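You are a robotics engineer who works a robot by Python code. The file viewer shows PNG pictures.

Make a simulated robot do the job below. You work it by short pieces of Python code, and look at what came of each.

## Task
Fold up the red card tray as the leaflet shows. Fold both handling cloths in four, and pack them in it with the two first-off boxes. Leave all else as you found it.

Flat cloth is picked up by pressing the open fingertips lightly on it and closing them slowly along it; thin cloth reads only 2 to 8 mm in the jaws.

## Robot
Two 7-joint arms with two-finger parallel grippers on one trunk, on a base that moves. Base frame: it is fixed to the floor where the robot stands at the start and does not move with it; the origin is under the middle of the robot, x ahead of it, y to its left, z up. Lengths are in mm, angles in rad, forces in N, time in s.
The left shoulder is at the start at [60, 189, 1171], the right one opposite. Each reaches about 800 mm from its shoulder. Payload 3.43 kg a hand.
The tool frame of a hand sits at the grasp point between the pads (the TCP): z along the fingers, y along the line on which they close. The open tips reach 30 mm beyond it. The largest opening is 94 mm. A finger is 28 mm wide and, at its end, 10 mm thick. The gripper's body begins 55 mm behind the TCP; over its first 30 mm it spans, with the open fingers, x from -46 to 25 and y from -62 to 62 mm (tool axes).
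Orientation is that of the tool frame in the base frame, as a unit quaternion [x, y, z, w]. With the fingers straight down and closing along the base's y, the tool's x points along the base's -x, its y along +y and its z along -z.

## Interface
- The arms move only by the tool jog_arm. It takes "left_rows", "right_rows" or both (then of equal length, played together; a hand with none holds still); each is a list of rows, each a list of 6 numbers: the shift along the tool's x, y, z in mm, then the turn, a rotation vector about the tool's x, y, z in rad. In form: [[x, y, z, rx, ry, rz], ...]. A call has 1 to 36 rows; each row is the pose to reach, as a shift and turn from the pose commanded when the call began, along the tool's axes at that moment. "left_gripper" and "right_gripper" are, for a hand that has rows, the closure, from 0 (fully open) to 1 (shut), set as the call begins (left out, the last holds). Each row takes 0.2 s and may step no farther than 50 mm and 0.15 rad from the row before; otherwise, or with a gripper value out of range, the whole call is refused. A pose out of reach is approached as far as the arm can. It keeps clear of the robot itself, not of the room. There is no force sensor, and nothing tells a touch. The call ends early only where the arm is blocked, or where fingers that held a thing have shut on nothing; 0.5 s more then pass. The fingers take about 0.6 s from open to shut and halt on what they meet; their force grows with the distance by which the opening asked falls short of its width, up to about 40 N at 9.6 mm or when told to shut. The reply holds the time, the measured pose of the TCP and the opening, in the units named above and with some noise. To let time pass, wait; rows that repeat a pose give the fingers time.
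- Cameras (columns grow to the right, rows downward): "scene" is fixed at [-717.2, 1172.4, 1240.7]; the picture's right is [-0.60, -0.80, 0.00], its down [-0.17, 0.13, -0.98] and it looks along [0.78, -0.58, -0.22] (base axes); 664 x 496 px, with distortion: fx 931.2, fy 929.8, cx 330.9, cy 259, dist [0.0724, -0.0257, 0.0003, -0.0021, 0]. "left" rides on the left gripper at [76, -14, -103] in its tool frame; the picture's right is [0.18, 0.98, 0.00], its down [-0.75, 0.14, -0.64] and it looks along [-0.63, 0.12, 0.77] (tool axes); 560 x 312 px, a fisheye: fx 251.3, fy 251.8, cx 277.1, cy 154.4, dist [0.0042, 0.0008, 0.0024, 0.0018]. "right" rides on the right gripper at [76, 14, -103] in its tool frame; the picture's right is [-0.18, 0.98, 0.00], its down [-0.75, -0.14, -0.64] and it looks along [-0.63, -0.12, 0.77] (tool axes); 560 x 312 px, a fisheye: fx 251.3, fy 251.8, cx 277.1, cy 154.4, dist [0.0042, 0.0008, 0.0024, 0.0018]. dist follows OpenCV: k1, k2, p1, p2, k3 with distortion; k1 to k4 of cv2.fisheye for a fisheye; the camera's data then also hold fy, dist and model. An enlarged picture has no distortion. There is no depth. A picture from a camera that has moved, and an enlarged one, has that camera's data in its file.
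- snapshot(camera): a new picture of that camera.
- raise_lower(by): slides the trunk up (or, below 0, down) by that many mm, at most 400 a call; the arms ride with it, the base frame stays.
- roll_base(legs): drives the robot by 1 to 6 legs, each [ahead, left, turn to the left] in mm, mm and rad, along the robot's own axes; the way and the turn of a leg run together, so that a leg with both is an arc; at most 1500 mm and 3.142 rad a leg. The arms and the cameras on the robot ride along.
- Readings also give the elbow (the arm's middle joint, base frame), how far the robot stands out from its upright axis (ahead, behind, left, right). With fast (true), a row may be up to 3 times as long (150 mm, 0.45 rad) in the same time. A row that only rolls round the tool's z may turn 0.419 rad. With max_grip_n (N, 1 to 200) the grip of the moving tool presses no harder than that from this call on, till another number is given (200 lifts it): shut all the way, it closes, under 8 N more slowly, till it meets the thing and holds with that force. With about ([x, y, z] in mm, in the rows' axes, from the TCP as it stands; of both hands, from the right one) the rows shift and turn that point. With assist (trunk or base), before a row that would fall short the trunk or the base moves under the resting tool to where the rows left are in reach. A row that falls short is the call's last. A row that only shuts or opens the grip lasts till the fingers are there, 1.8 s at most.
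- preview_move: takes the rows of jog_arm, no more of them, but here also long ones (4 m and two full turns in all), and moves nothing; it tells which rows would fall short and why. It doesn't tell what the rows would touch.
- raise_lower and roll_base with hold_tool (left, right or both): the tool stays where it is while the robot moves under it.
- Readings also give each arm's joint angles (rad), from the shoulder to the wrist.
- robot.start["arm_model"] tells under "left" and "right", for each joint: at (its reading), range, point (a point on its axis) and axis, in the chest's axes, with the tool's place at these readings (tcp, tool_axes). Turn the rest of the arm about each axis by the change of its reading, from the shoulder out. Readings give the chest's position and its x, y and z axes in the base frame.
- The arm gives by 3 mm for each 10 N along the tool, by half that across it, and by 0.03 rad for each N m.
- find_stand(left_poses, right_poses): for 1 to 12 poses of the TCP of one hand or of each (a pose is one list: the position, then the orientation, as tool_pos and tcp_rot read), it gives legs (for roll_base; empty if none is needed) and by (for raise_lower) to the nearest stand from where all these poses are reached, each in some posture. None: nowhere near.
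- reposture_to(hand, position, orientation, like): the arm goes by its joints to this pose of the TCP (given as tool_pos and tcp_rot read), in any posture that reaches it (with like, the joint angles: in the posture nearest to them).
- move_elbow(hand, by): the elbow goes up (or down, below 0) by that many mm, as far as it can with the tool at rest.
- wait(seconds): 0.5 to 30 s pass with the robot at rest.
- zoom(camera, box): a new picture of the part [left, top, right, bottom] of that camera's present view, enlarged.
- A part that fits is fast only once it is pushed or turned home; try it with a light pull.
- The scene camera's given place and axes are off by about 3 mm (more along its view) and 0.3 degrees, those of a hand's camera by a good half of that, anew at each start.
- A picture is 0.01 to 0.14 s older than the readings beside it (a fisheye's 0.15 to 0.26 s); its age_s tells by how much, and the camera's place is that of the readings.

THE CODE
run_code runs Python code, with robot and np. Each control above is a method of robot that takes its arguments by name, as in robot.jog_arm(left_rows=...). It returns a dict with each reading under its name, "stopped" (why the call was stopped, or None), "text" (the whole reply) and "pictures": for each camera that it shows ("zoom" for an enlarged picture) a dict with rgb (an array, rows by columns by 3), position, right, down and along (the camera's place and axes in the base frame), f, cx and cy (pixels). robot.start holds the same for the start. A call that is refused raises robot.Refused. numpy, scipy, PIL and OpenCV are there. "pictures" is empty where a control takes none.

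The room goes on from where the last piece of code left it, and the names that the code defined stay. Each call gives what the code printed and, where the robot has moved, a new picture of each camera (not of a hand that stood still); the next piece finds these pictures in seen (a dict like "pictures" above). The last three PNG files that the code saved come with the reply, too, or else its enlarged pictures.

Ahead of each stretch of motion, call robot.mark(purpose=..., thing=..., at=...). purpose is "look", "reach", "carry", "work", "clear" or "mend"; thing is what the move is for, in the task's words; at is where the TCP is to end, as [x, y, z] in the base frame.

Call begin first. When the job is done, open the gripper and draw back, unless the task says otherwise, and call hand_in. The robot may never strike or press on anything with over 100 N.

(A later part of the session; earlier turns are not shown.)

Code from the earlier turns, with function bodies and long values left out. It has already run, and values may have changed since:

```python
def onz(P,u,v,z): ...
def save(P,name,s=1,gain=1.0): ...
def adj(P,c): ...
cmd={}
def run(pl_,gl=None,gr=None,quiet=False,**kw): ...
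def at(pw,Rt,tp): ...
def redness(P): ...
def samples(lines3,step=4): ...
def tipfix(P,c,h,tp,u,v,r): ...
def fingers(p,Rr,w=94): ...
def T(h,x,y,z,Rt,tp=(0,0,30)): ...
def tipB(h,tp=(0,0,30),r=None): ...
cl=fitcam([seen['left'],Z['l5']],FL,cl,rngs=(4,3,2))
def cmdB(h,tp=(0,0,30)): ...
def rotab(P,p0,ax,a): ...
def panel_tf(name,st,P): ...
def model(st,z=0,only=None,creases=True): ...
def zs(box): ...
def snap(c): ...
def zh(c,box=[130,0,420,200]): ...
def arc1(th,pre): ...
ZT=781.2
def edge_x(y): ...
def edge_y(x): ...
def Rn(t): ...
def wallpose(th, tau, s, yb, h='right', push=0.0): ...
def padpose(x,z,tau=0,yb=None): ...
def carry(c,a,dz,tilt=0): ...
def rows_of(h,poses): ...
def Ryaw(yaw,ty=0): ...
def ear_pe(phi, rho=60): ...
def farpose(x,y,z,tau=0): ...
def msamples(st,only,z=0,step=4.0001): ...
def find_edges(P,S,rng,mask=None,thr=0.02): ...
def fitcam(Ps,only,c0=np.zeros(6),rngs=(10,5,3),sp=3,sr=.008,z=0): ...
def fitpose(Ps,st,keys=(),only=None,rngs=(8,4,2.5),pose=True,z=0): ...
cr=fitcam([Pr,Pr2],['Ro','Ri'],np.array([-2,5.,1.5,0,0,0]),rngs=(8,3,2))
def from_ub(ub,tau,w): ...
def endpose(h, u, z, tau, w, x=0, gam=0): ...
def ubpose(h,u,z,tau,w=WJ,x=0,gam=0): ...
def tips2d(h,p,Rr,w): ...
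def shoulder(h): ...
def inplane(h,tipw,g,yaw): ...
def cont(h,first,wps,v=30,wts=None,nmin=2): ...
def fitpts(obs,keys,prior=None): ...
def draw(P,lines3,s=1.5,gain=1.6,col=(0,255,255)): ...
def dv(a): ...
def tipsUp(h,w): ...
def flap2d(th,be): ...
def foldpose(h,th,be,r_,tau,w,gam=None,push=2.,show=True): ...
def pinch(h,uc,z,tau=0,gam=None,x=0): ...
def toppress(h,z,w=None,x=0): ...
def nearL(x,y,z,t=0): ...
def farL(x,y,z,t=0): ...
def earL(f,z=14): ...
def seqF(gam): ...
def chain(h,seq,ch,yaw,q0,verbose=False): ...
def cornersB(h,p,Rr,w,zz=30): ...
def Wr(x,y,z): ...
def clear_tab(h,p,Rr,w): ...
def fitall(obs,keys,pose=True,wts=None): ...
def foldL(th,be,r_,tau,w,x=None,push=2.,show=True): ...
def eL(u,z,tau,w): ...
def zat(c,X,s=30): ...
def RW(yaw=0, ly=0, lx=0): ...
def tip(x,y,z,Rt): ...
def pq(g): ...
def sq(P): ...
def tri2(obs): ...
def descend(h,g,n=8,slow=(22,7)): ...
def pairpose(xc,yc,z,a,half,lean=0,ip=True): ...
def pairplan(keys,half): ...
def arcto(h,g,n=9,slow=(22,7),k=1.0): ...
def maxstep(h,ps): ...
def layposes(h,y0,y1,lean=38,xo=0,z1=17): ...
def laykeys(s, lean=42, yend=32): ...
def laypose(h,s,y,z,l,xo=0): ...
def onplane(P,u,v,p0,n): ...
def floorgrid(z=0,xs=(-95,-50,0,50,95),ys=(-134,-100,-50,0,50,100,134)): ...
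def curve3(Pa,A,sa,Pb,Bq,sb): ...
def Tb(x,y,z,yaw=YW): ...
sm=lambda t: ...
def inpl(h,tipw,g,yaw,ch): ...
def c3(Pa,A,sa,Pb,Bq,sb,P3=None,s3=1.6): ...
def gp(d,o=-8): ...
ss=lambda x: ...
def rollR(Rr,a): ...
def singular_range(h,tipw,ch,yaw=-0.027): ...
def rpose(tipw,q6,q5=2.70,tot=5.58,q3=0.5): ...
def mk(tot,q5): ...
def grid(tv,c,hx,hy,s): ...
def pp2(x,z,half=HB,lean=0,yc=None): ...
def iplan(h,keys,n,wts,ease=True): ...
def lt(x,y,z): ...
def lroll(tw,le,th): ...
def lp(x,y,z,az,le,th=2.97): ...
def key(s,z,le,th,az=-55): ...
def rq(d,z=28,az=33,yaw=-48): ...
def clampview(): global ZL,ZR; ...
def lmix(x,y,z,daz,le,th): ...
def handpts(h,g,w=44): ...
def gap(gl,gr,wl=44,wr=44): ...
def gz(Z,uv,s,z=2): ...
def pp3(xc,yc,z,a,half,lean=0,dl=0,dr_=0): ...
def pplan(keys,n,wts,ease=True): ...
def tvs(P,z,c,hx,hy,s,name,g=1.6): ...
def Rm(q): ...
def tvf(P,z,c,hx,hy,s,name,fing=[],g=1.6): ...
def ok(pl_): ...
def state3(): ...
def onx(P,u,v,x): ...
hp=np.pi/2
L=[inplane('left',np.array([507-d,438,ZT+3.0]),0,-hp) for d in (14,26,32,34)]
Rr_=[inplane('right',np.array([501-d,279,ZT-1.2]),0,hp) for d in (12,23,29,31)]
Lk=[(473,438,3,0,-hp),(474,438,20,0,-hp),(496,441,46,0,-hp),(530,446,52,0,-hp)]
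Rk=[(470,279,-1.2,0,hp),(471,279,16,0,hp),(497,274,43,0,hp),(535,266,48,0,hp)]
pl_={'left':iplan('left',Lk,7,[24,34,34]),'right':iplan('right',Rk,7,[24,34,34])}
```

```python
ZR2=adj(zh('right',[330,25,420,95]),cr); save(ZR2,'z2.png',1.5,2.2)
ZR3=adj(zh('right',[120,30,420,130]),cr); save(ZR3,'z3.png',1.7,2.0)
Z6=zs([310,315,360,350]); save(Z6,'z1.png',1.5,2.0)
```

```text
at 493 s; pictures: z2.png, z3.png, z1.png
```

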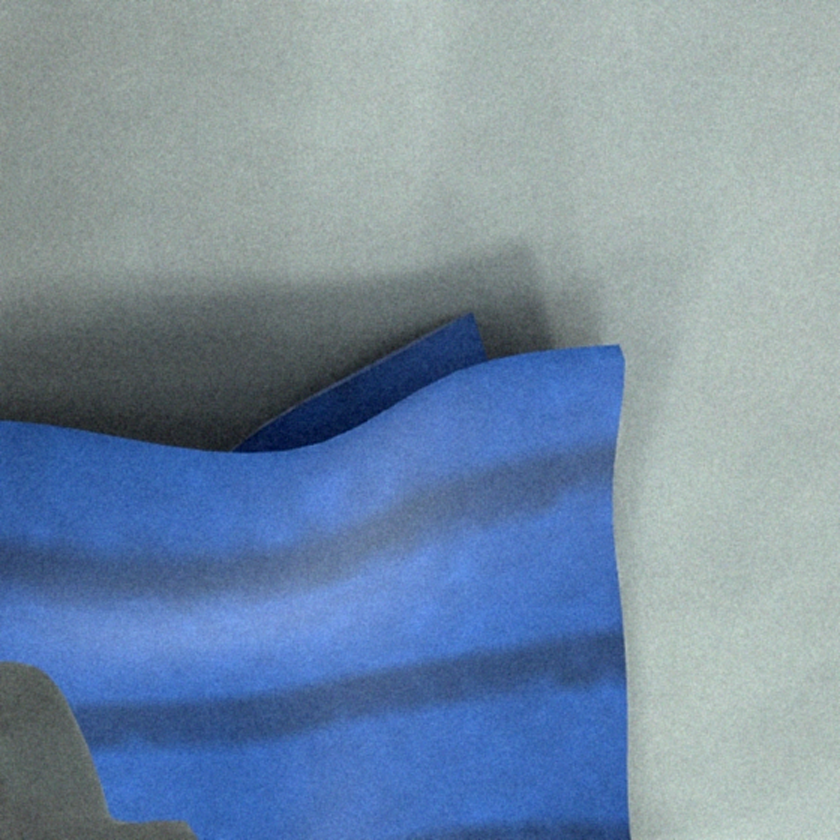

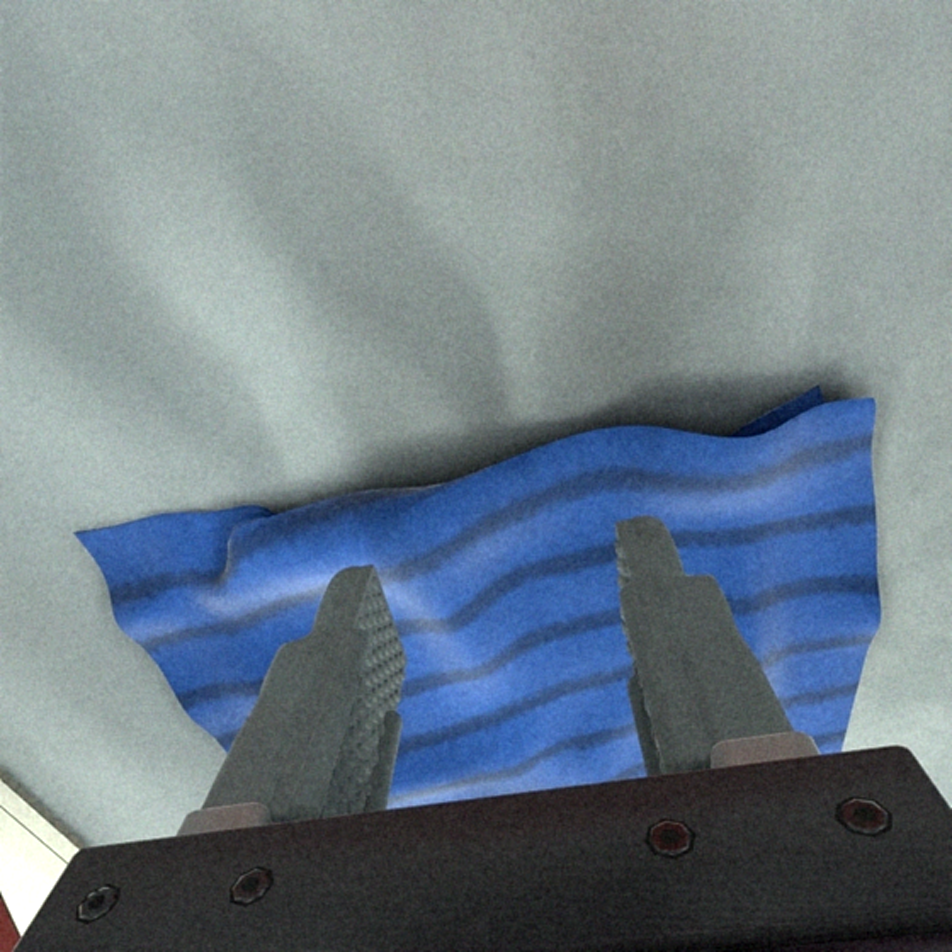

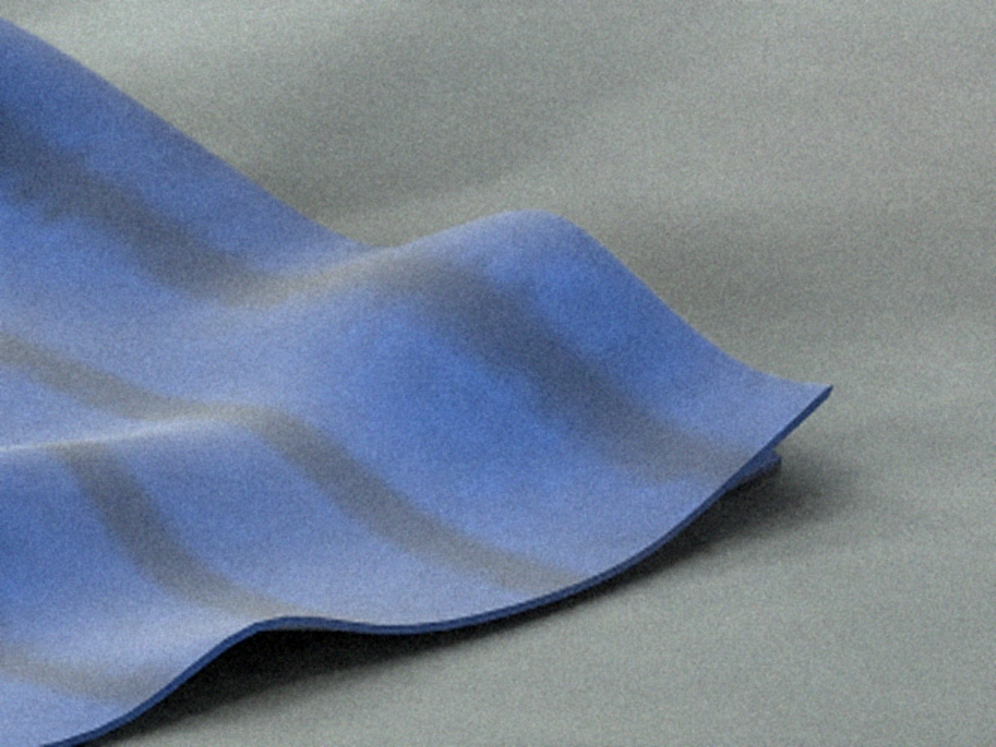

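```python
print('tip',tri2([(Z6,779/1.5,456/1.5),(ZR2,472/1.5,313/1.5)]))
print('foldend',tri2([(Z6,832/1.5,387/1.5),(ZR2,620/1.5,346/1.5)]))
for uv in[(260,452),(300,447),(350,428),(450,375),(540,353)]:
    print(uv,[tri2([(Z6,a/1.5,b/1.5),(ZR2,uv[0]/1.5,uv[1]/1.5)])[1].round(2) for a,b in[(530,211),(570,220),(620,268),(700,340),(760,375)]],[tri2([(Z6,a/1.5,b/1.5),(ZR2,uv[0]/1.5,uv[1]/1.5)])[0].round(0)-[0,0,781] for a,b in[(530,211),(620,268),(760,375)]])
for uv in[(472,313),(486,358),(380,358),(300,402),(235,450)]:
    print('low',uv,onz(ZR2,uv[0]/1.5,uv[1]/1.5,ZT+2).round(1))
print('cam',np.round(ZR2['position'],1))
```

```text
tip (array([442.831, 252.377, 782.83 ]), np.float64(0.7549732716570242))
foldend (array([432.404, 255.161, 791.873]), np.float64(0.7936553003136723))
(260, 452) [np.float64(0.72), np.float64(0.99), np.float64(3.29), np.float64(6.94), np.float64(9.59)] [array([468., 257.,  18.]), array([465., 255.,  14.]), array([459., 253.,   6.])]
(300, 447) [np.float64(1.77), np.float64(0.07), np.float64(2.21), np.float64(5.82), np.float64(8.45)] [array([466., 258.,  18.]), array([462., 256.,  14.]), array([456., 254.,   7.])]
(350, 428) [np.float64(3.5), np.float64(1.8), np.float64(0.44), np.float64(3.99), np.float64(6.59)] [array([462., 258.,  19.]), array([459., 257.,  15.]), array([452., 254.,   7.])]
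(450, 375) [np.float64(7.32), np.float64(5.64), np.float64(3.49), np.float64(0.06), np.float64(2.48)] [array([457., 258.,  20.]), array([453., 256.,  16.]), array([446., 254.,   8.])]
(540, 353) [np.float64(9.81), np.float64(8.14), np.float64(6.06), np.float64(2.72), np.float64(0.23)] [array([451., 259.,  22.]), array([447., 257.,  18.]), array([440., 255.,  10.])]
low (472, 313) [443.5 252.8 783.2]
low (486, 358) [441.6 257.4 783.2]
low (380, 358) [452.  255.3 783.2]
low (300, 402) [459.6 258.1 783.2]
low (235, 450) [465.9 261.6 783.2]
cam [518.3 194.9 964.5]
at 493 s; pictures: none, as the robot has not moved
```

```python
Lk=[(530,446,52,0,-hp),(502,434,34,0,-hp),(492,430,16,0,-hp),(492,430,3.0,0,-hp)]
Rk=[(535,266,48,0,hp),(500,300,36,0,hp),(489,312,17,0,hp),(489,312,1.5,0,hp)]
pl_={'left':iplan('left',Lk,8,[40,24,30]),'right':iplan('right',Rk,8,[40,24,30])}
print([round(gap(a,b,70,70)) for a,b in zip(pl_['left'],pl_['right'])])
if ok(pl_):
    robot.mark(purpose='mend',thing='blue handling cloth (smooth out the tucked edge)',at=[489,232,812.7])
    r=run(pl_,gl=1-70/94,gr=1-70/94)
    ZR=adj(zh('right',[150,0,410,200]),cr); save(ZR,'z3.png',1.5,1.8)
    Z=zs([270,295,370,365]); save(Z,'z1.png',1.5,1.7)
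```

```text
[73, 58, 44, 32, 22, 22, 22, 22]
preview: every row is in reach [True, True]
t=495.1 stopped=None
 left p=[492.4 430.3 816.3] w=70.0 q=[-0.22  0.87  0.53  1.41 -0.02  0.33 -1.3 ] dp=[0.4 0.3 2.1] dr=[ 0.004 -0.004  0.   ]
 right p=[489.9 312.5 812.4] w=69.6 q=[-0.41  0.98  0.44  1.32  0.01  0.41 -1.19] dp=[ 0.9  0.5 -0.3] dr=[ 0.003 -0.    -0.003]
left joints allow a turn about the tool's z of: [1.571, -4.189] right joints allow a turn about the tool's z of: [4.189, -1.745]
at 495 s; pictures: scene, right, left, z3.png, z1.png
```

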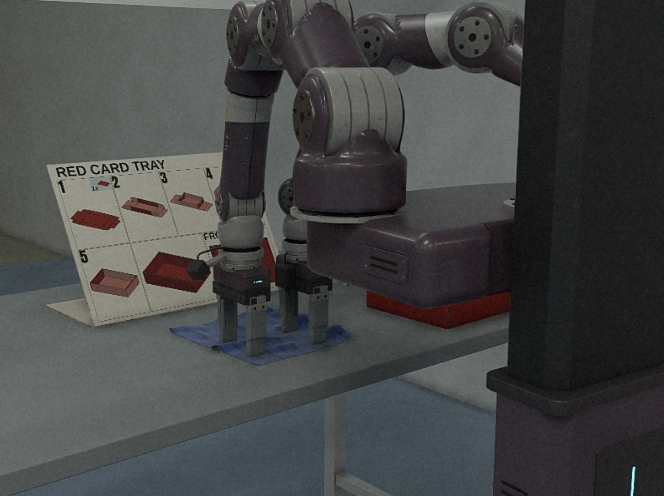

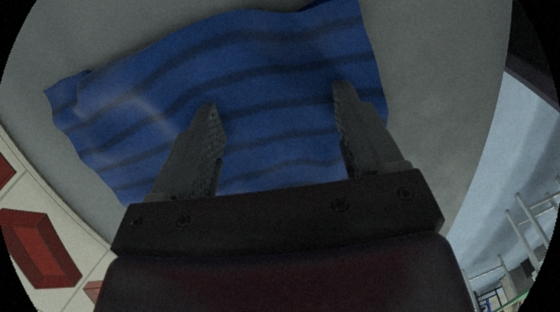

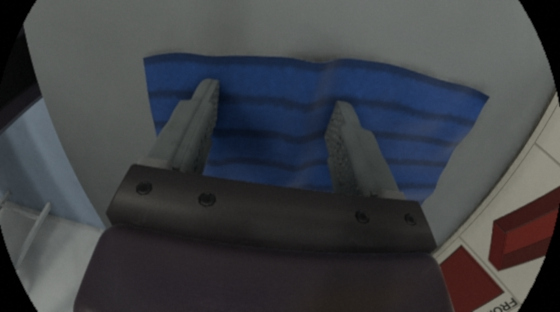

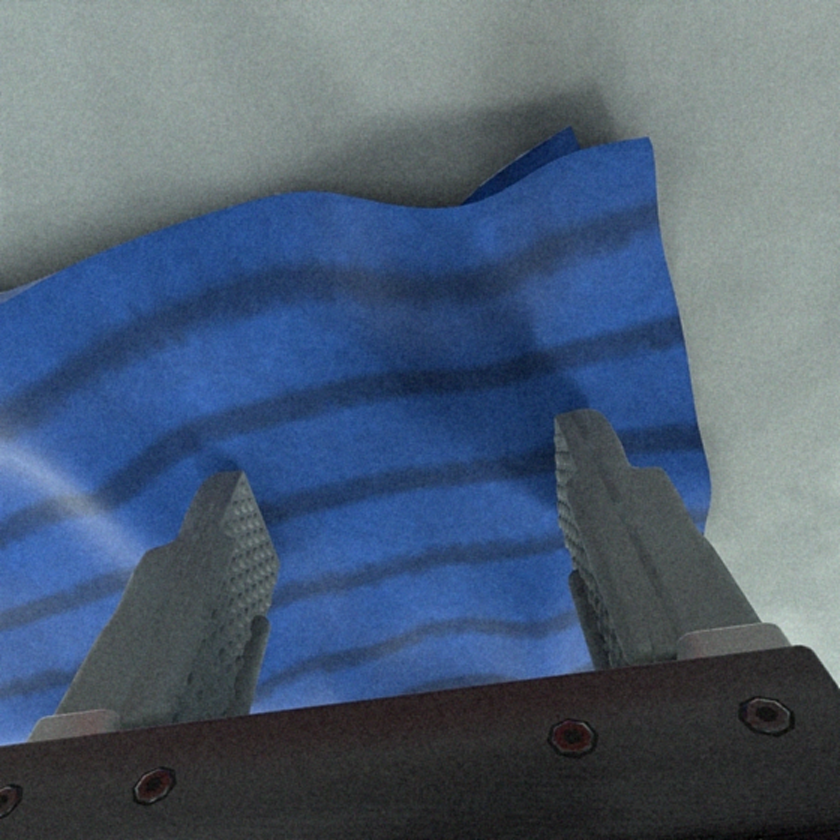

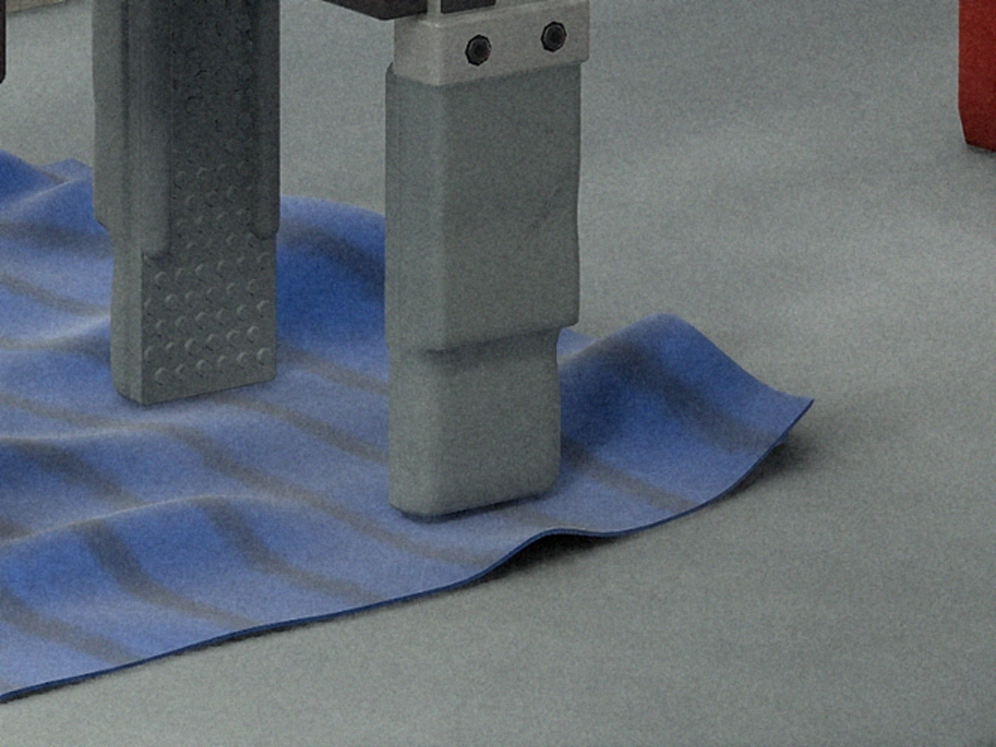

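```python
Rr_=[inplane('right',np.array([488.5,y,ZT+1.2]),0,hp) for y in (307,299,290,281,273,267)]
pl_={'right':Rr_}
if ok(pl_):
    r=run(pl_)
    ZR=adj(zh('right',[150,0,410,200]),cr); save(ZR,'z3.png',1.5,1.8)
    Z=zs([280,295,380,365]); save(Z,'z1.png',1.5,1.7)
```

```text
preview: every row is in reach [True]
t=496.6 stopped=None
 left p=[492.7 430.2 816.3] w=70.0 q=[-0.22  0.87  0.53  1.4  -0.02  0.33 -1.31] dp=[0.7 0.2 2.1] dr=[ 0.004 -0.001  0.003]
 right p=[489.  267.7 812.3] w=69.6 q=[-0.31  0.93  0.47  1.38  0.02  0.36 -1.3 ] dp=[ 0.5  0.7 -0.1] dr=[ 0.006 -0.    -0.001]
right joints allow a turn about the tool's z of: [4.189, -1.571]
at 497 s; pictures: scene, right, z3.png, z1.png
```

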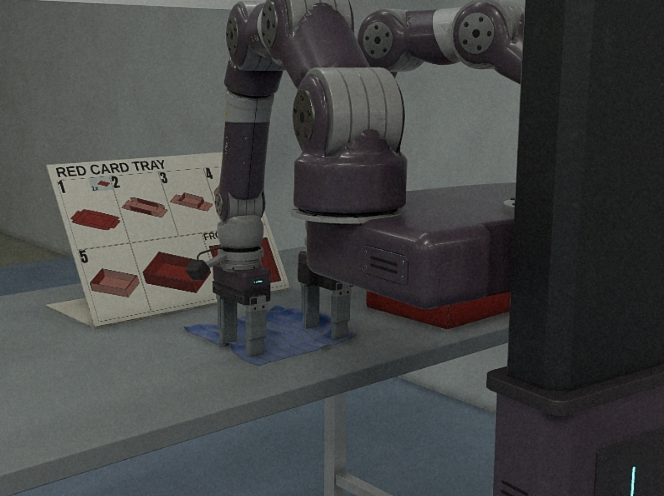

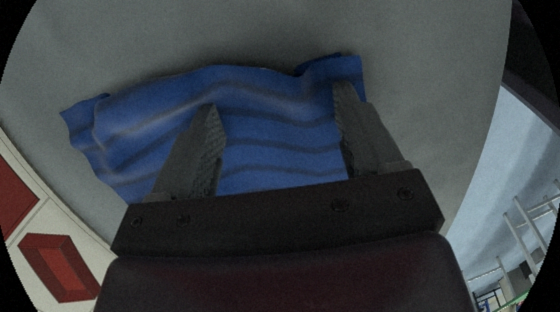

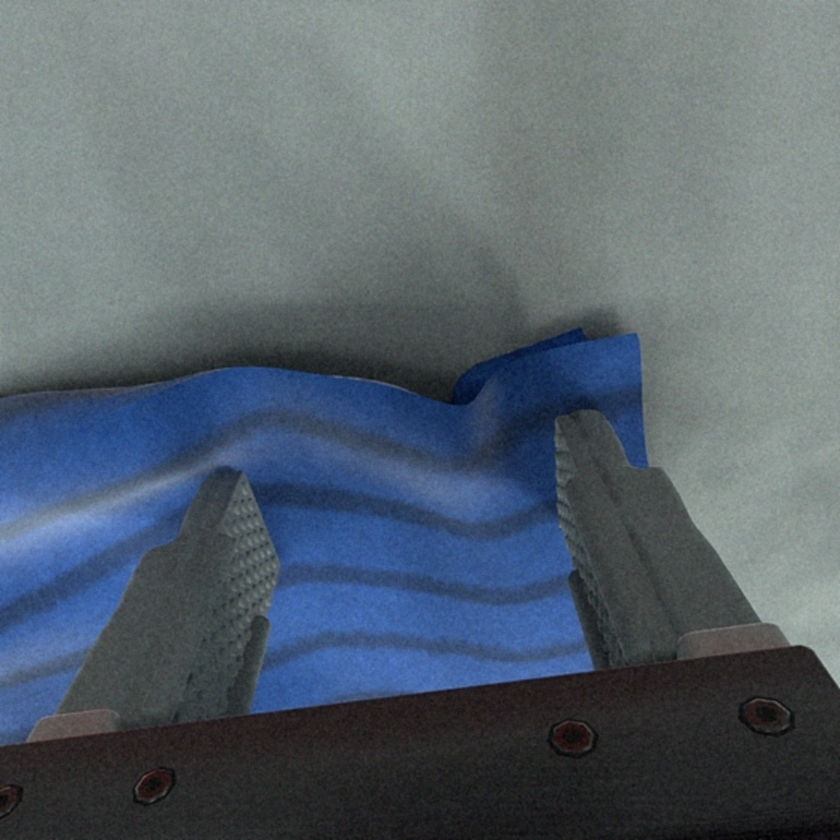

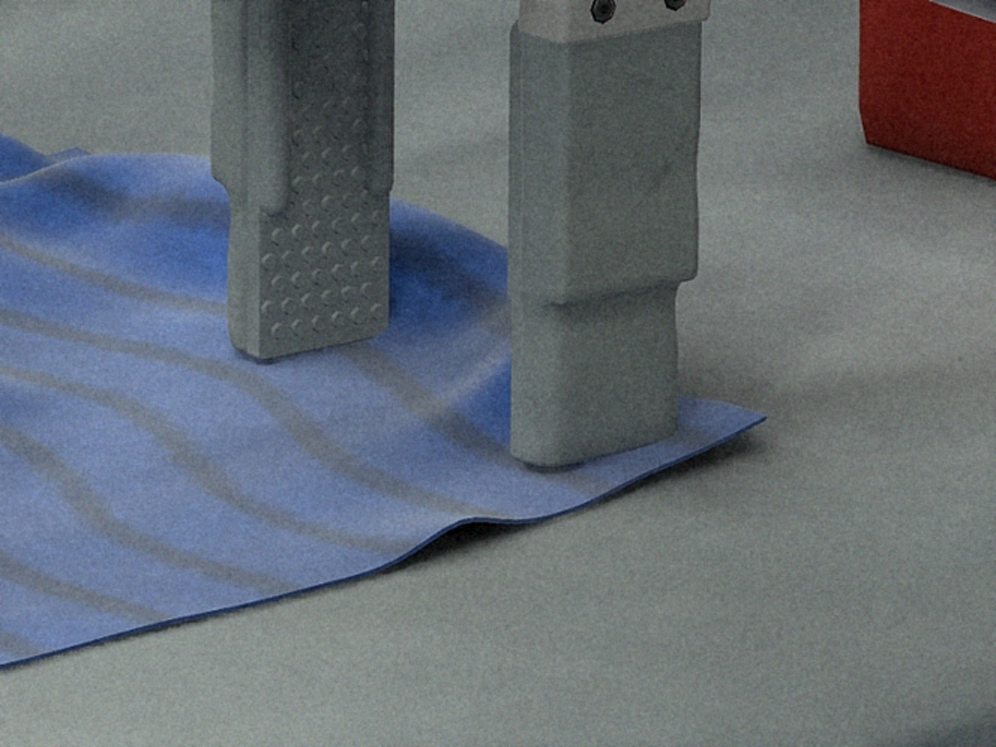

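```python
Rr_=[inplane('right',np.array([488.5,y,ZT+0.9]),0,hp) for y in (263,258,252,247)]
pl_={'right':Rr_}
if ok(pl_):
    r=run(pl_)
    ZR=adj(zh('right',[150,0,410,200]),cr); save(ZR,'z3.png',1.5,1.8)
    Z=zs([280,295,380,365]); save(Z,'z1.png',1.5,1.7)
    save(snap('left'),'z2.png',1.6,1.6)
```

```text
preview: every row is in reach [True]
t=497.8 stopped=None
 left p=[492.7 430.1 816.3] w=70.0 q=[-0.22  0.88  0.53  1.4  -0.01  0.33 -1.31] dp=[0.7 0.1 2.1] dr=[ 0.003 -0.003  0.003]
 right p=[488.9 247.7 812.7] w=69.6 q=[-0.26  0.92  0.48  1.4   0.02  0.34 -1.35] dp=[0.4 0.7 0.6] dr=[ 0.004 -0.001 -0.   ]
right joints allow a turn about the tool's z of: [4.189, -1.571]
at 498 s; pictures: scene, right, z3.png, z1.png, z2.png
```

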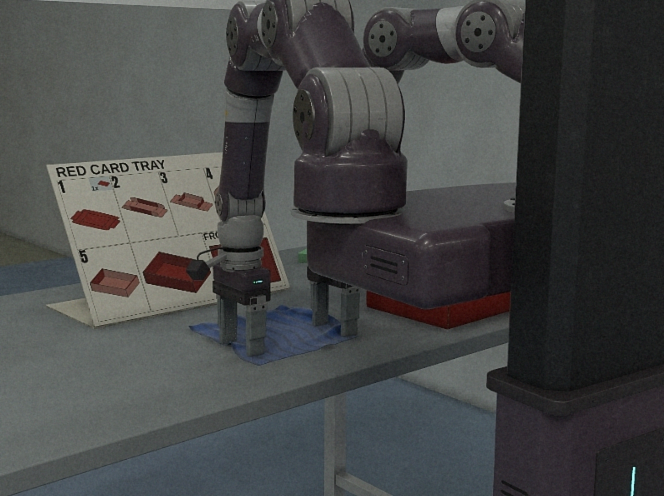

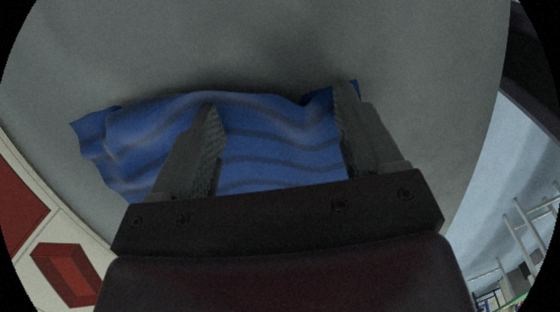

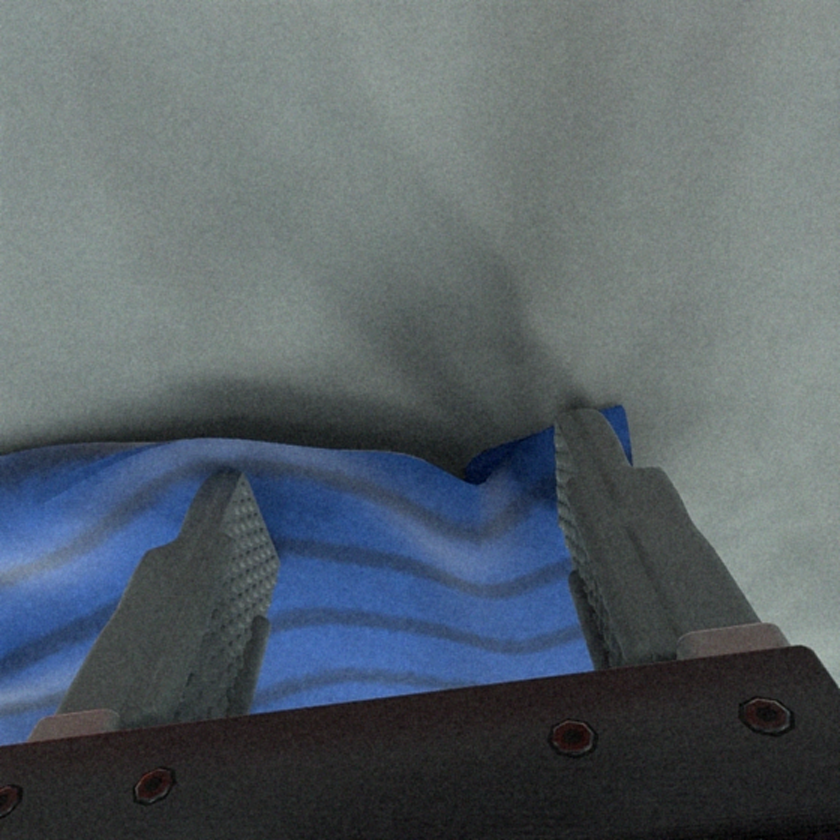

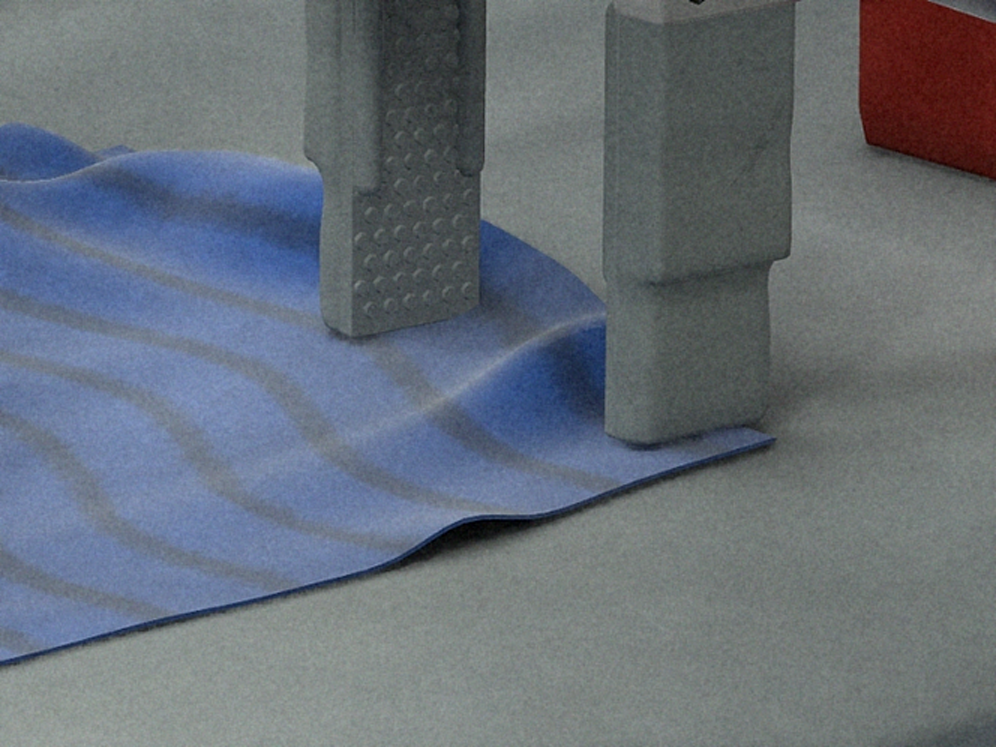

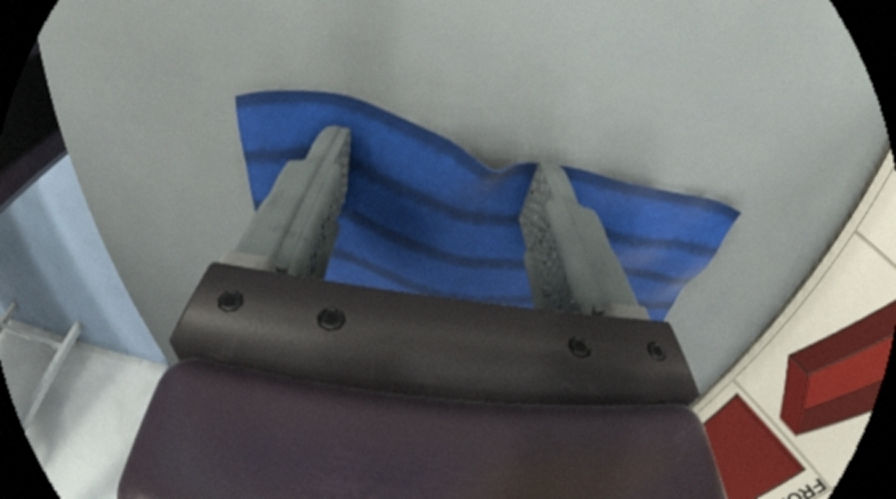

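```python
Rr_=[inplane('right',np.array([488.5,y,ZT+z]),0,hp) for y,z in ((248,0.2),(253,0.1),(260,0.1),(267,0.1),(272,0.1))]
pl_={'right':Rr_}
if ok(pl_):
    r=run(pl_)
    ZR=adj(zh('right',[150,0,410,200]),cr); save(ZR,'z3.png',1.5,1.8)
    Z=zs([280,295,380,365]); save(Z,'z1.png',1.5,1.7)
    save(snap('left'),'z2.png',1.6,1.6)
```

```text
preview: every row is in reach [True]
t=499.2 stopped=None
 left p=[492.6 430.1 816.3] w=70.0 q=[-0.22  0.88  0.53  1.4  -0.02  0.33 -1.31] dp=[0.6 0.1 2.1] dr=[ 0.004 -0.001  0.001]
 right p=[489.2 271.  812.7] w=69.6 q=[-0.32  0.93  0.47  1.37 -0.    0.36 -1.27] dp=[ 0.7 -1.   1.4] dr=[-0.    -0.003 -0.006]
right joints allow a turn about the tool's z of: [4.189, -1.745]
at 499 s; pictures: scene, right, z3.png, z1.png, z2.png
```

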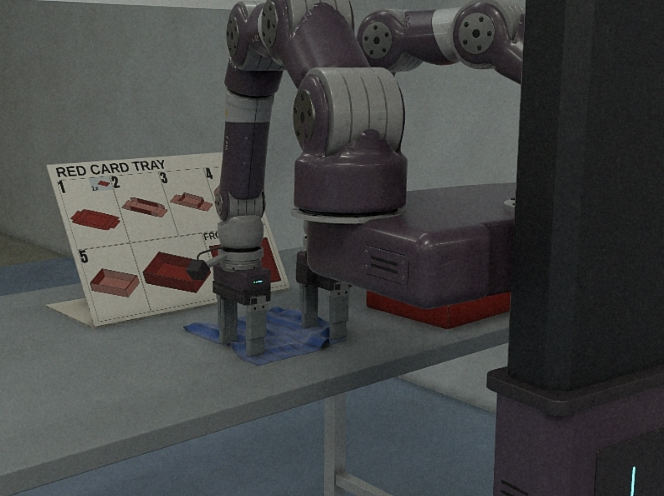

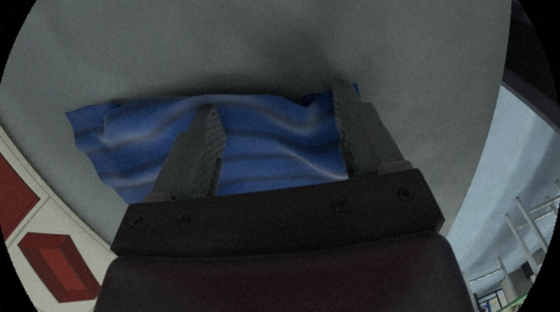

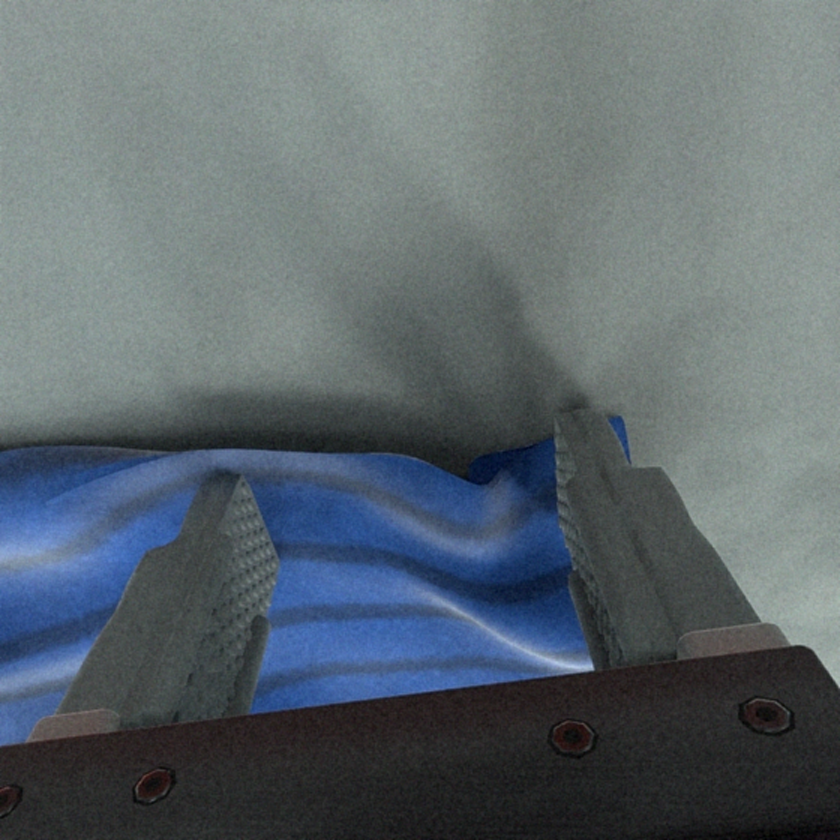

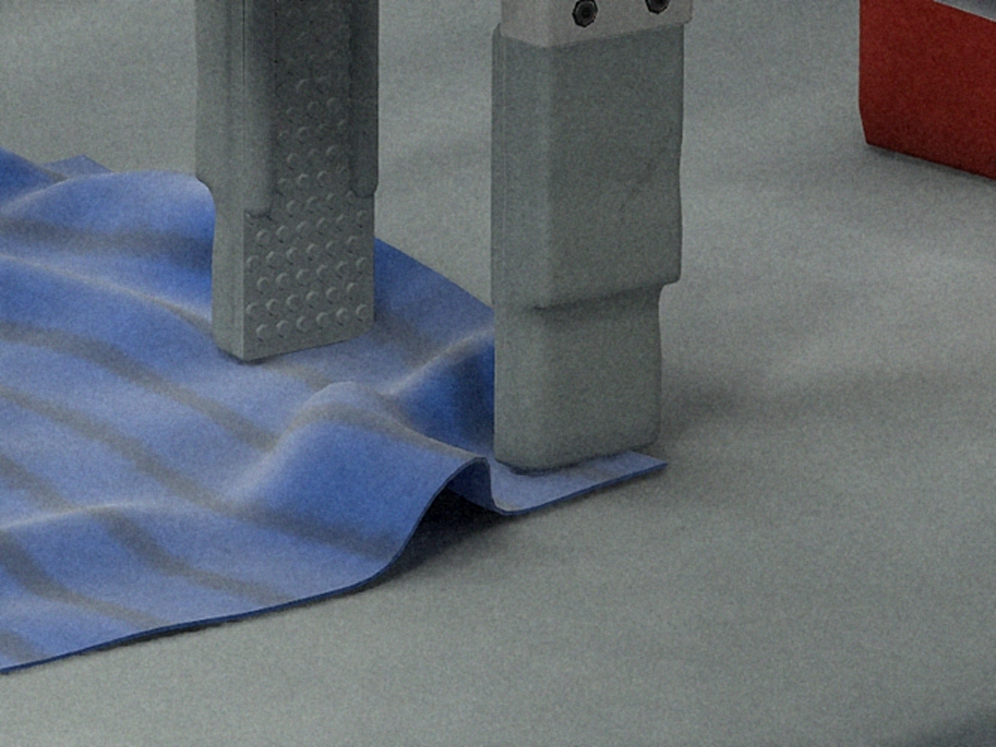

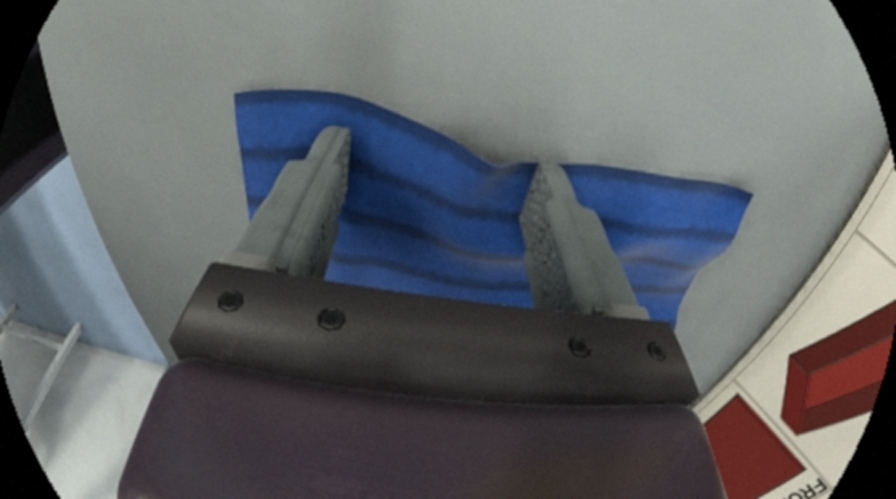

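```python
Rr_=[inplane('right',np.array([x,y,ZT+z]),0,hp) for x,y,z in ((488.5,266,0.3),(488.5,258,0.3),(488.5,254,0.5),(488.5,254,9),(488,252,24),(487,249,38),(486,246,46))]
L=[cmd['left']]*3+[inplane('left',np.array([x,y,ZT+z]),0,-hp) for x,y,z in ((492,430,12),(494,430,27),(500,430,41),(506,430,48))]
pl_={'left':L,'right':Rr_}
if ok(pl_):
    r=run(pl_)
    ZR=adj(zh('right',[100,0,460,230]),cr); save(ZR,'z3.png',1.6,1.9)
    Z=zs([170,280,380,390]); save(Z,'z1.png',1.5,1.7)
    ZL=adj(zh('left',[100,0,460,230]),cl); save(ZL,'z2.png',1.5,1.6)
```

```text
preview: every row is in reach [True, True]
t=501.1 stopped=None
 left p=[505.8 430.3 859.5] w=70.0 q=[-0.21  0.78  0.49  1.44 -0.02  0.42 -1.32] dp=[-0.2  0.3  0.3] dr=[ 0.006 -0.006 -0.   ]
 right p=[486.3 245.7 855.9] w=69.6 q=[-0.26  0.78  0.48  1.49  0.    0.39 -1.34] dp=[ 0.3 -0.3 -1.3] dr=[ 0.003 -0.    -0.003]
left joints allow a turn about the tool's z of: [1.571, -4.189] right joints allow a turn about the tool's z of: [4.189, -1.571]
at 501 s; pictures: scene, right, left, z3.png, z1.png, z2.png
```

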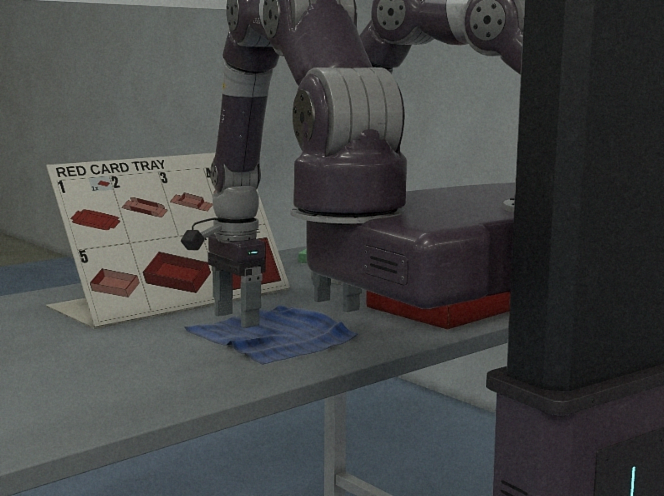

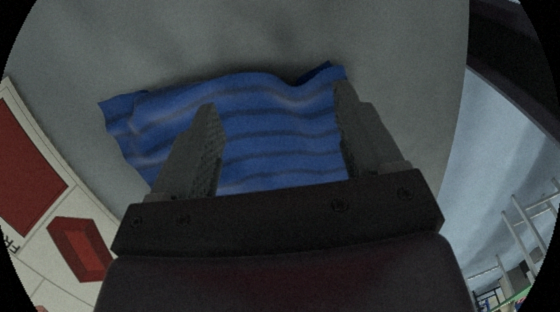

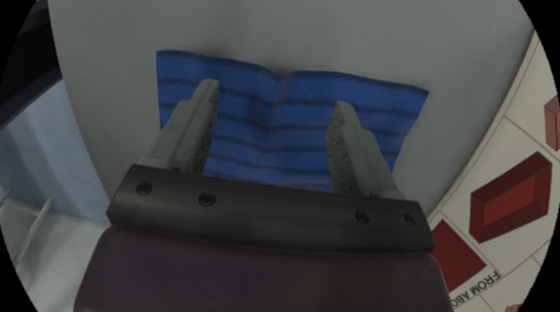

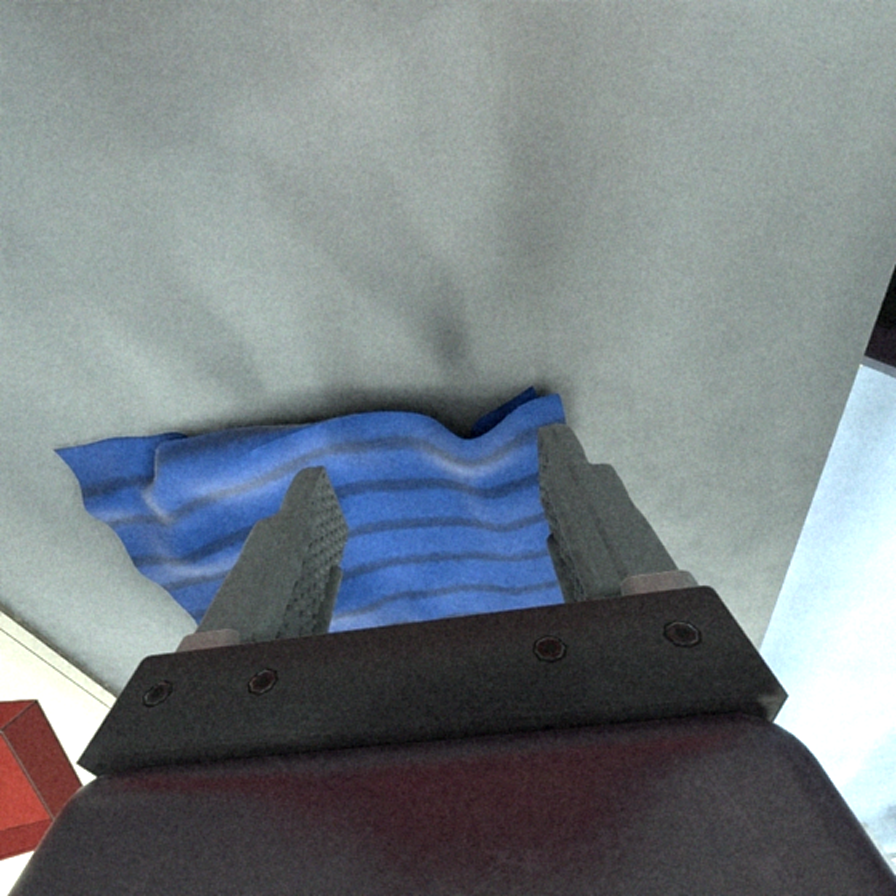

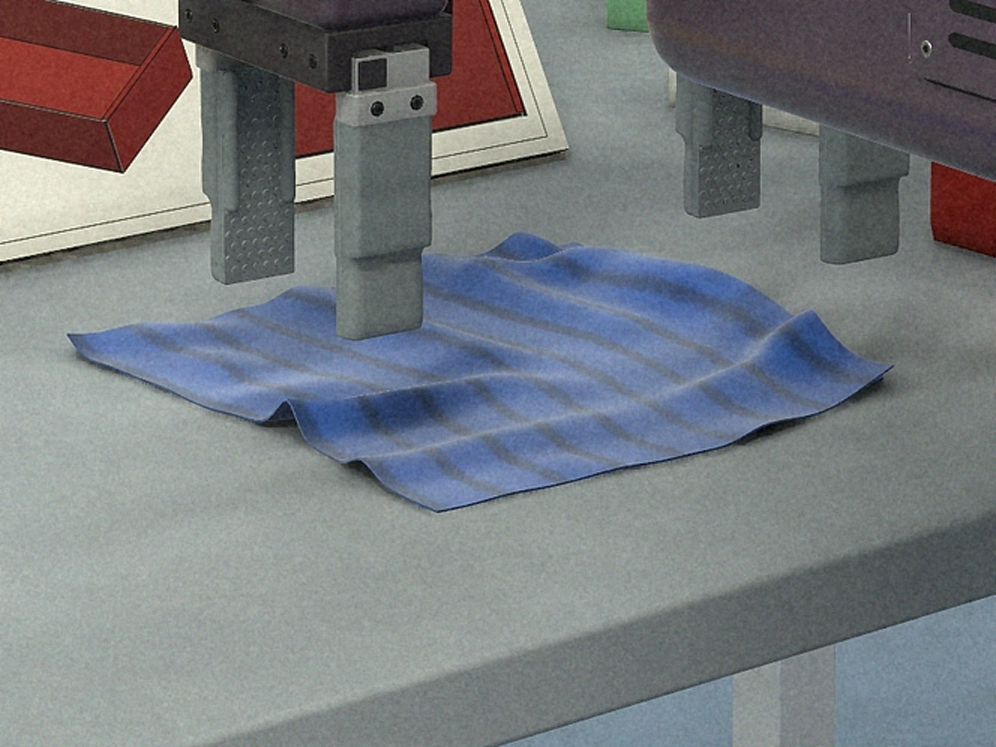

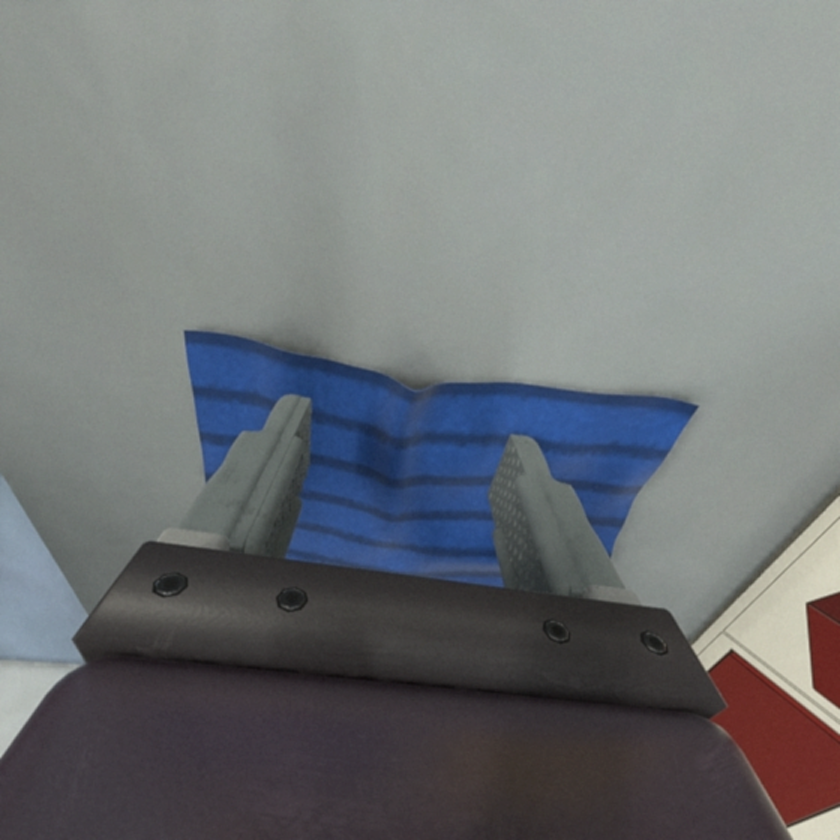

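```python
ZR2=adj(zh('right',[280,45,360,105]),cr); save(ZR2,'z2.png',1.6,2.6)
ZR3=adj(zh('right',[90,55,290,135]),cr); save(ZR3,'z3.png',1.7,2.2)
Z6=zs([290,300,365,350]); save(Z6,'z1.png',1.5,2.0)
print(np.round(ZR2['position'],1))
```

```text
[468.7 174.6 961.7]
at 501 s; pictures: z2.png, z3.png, z1.png
```

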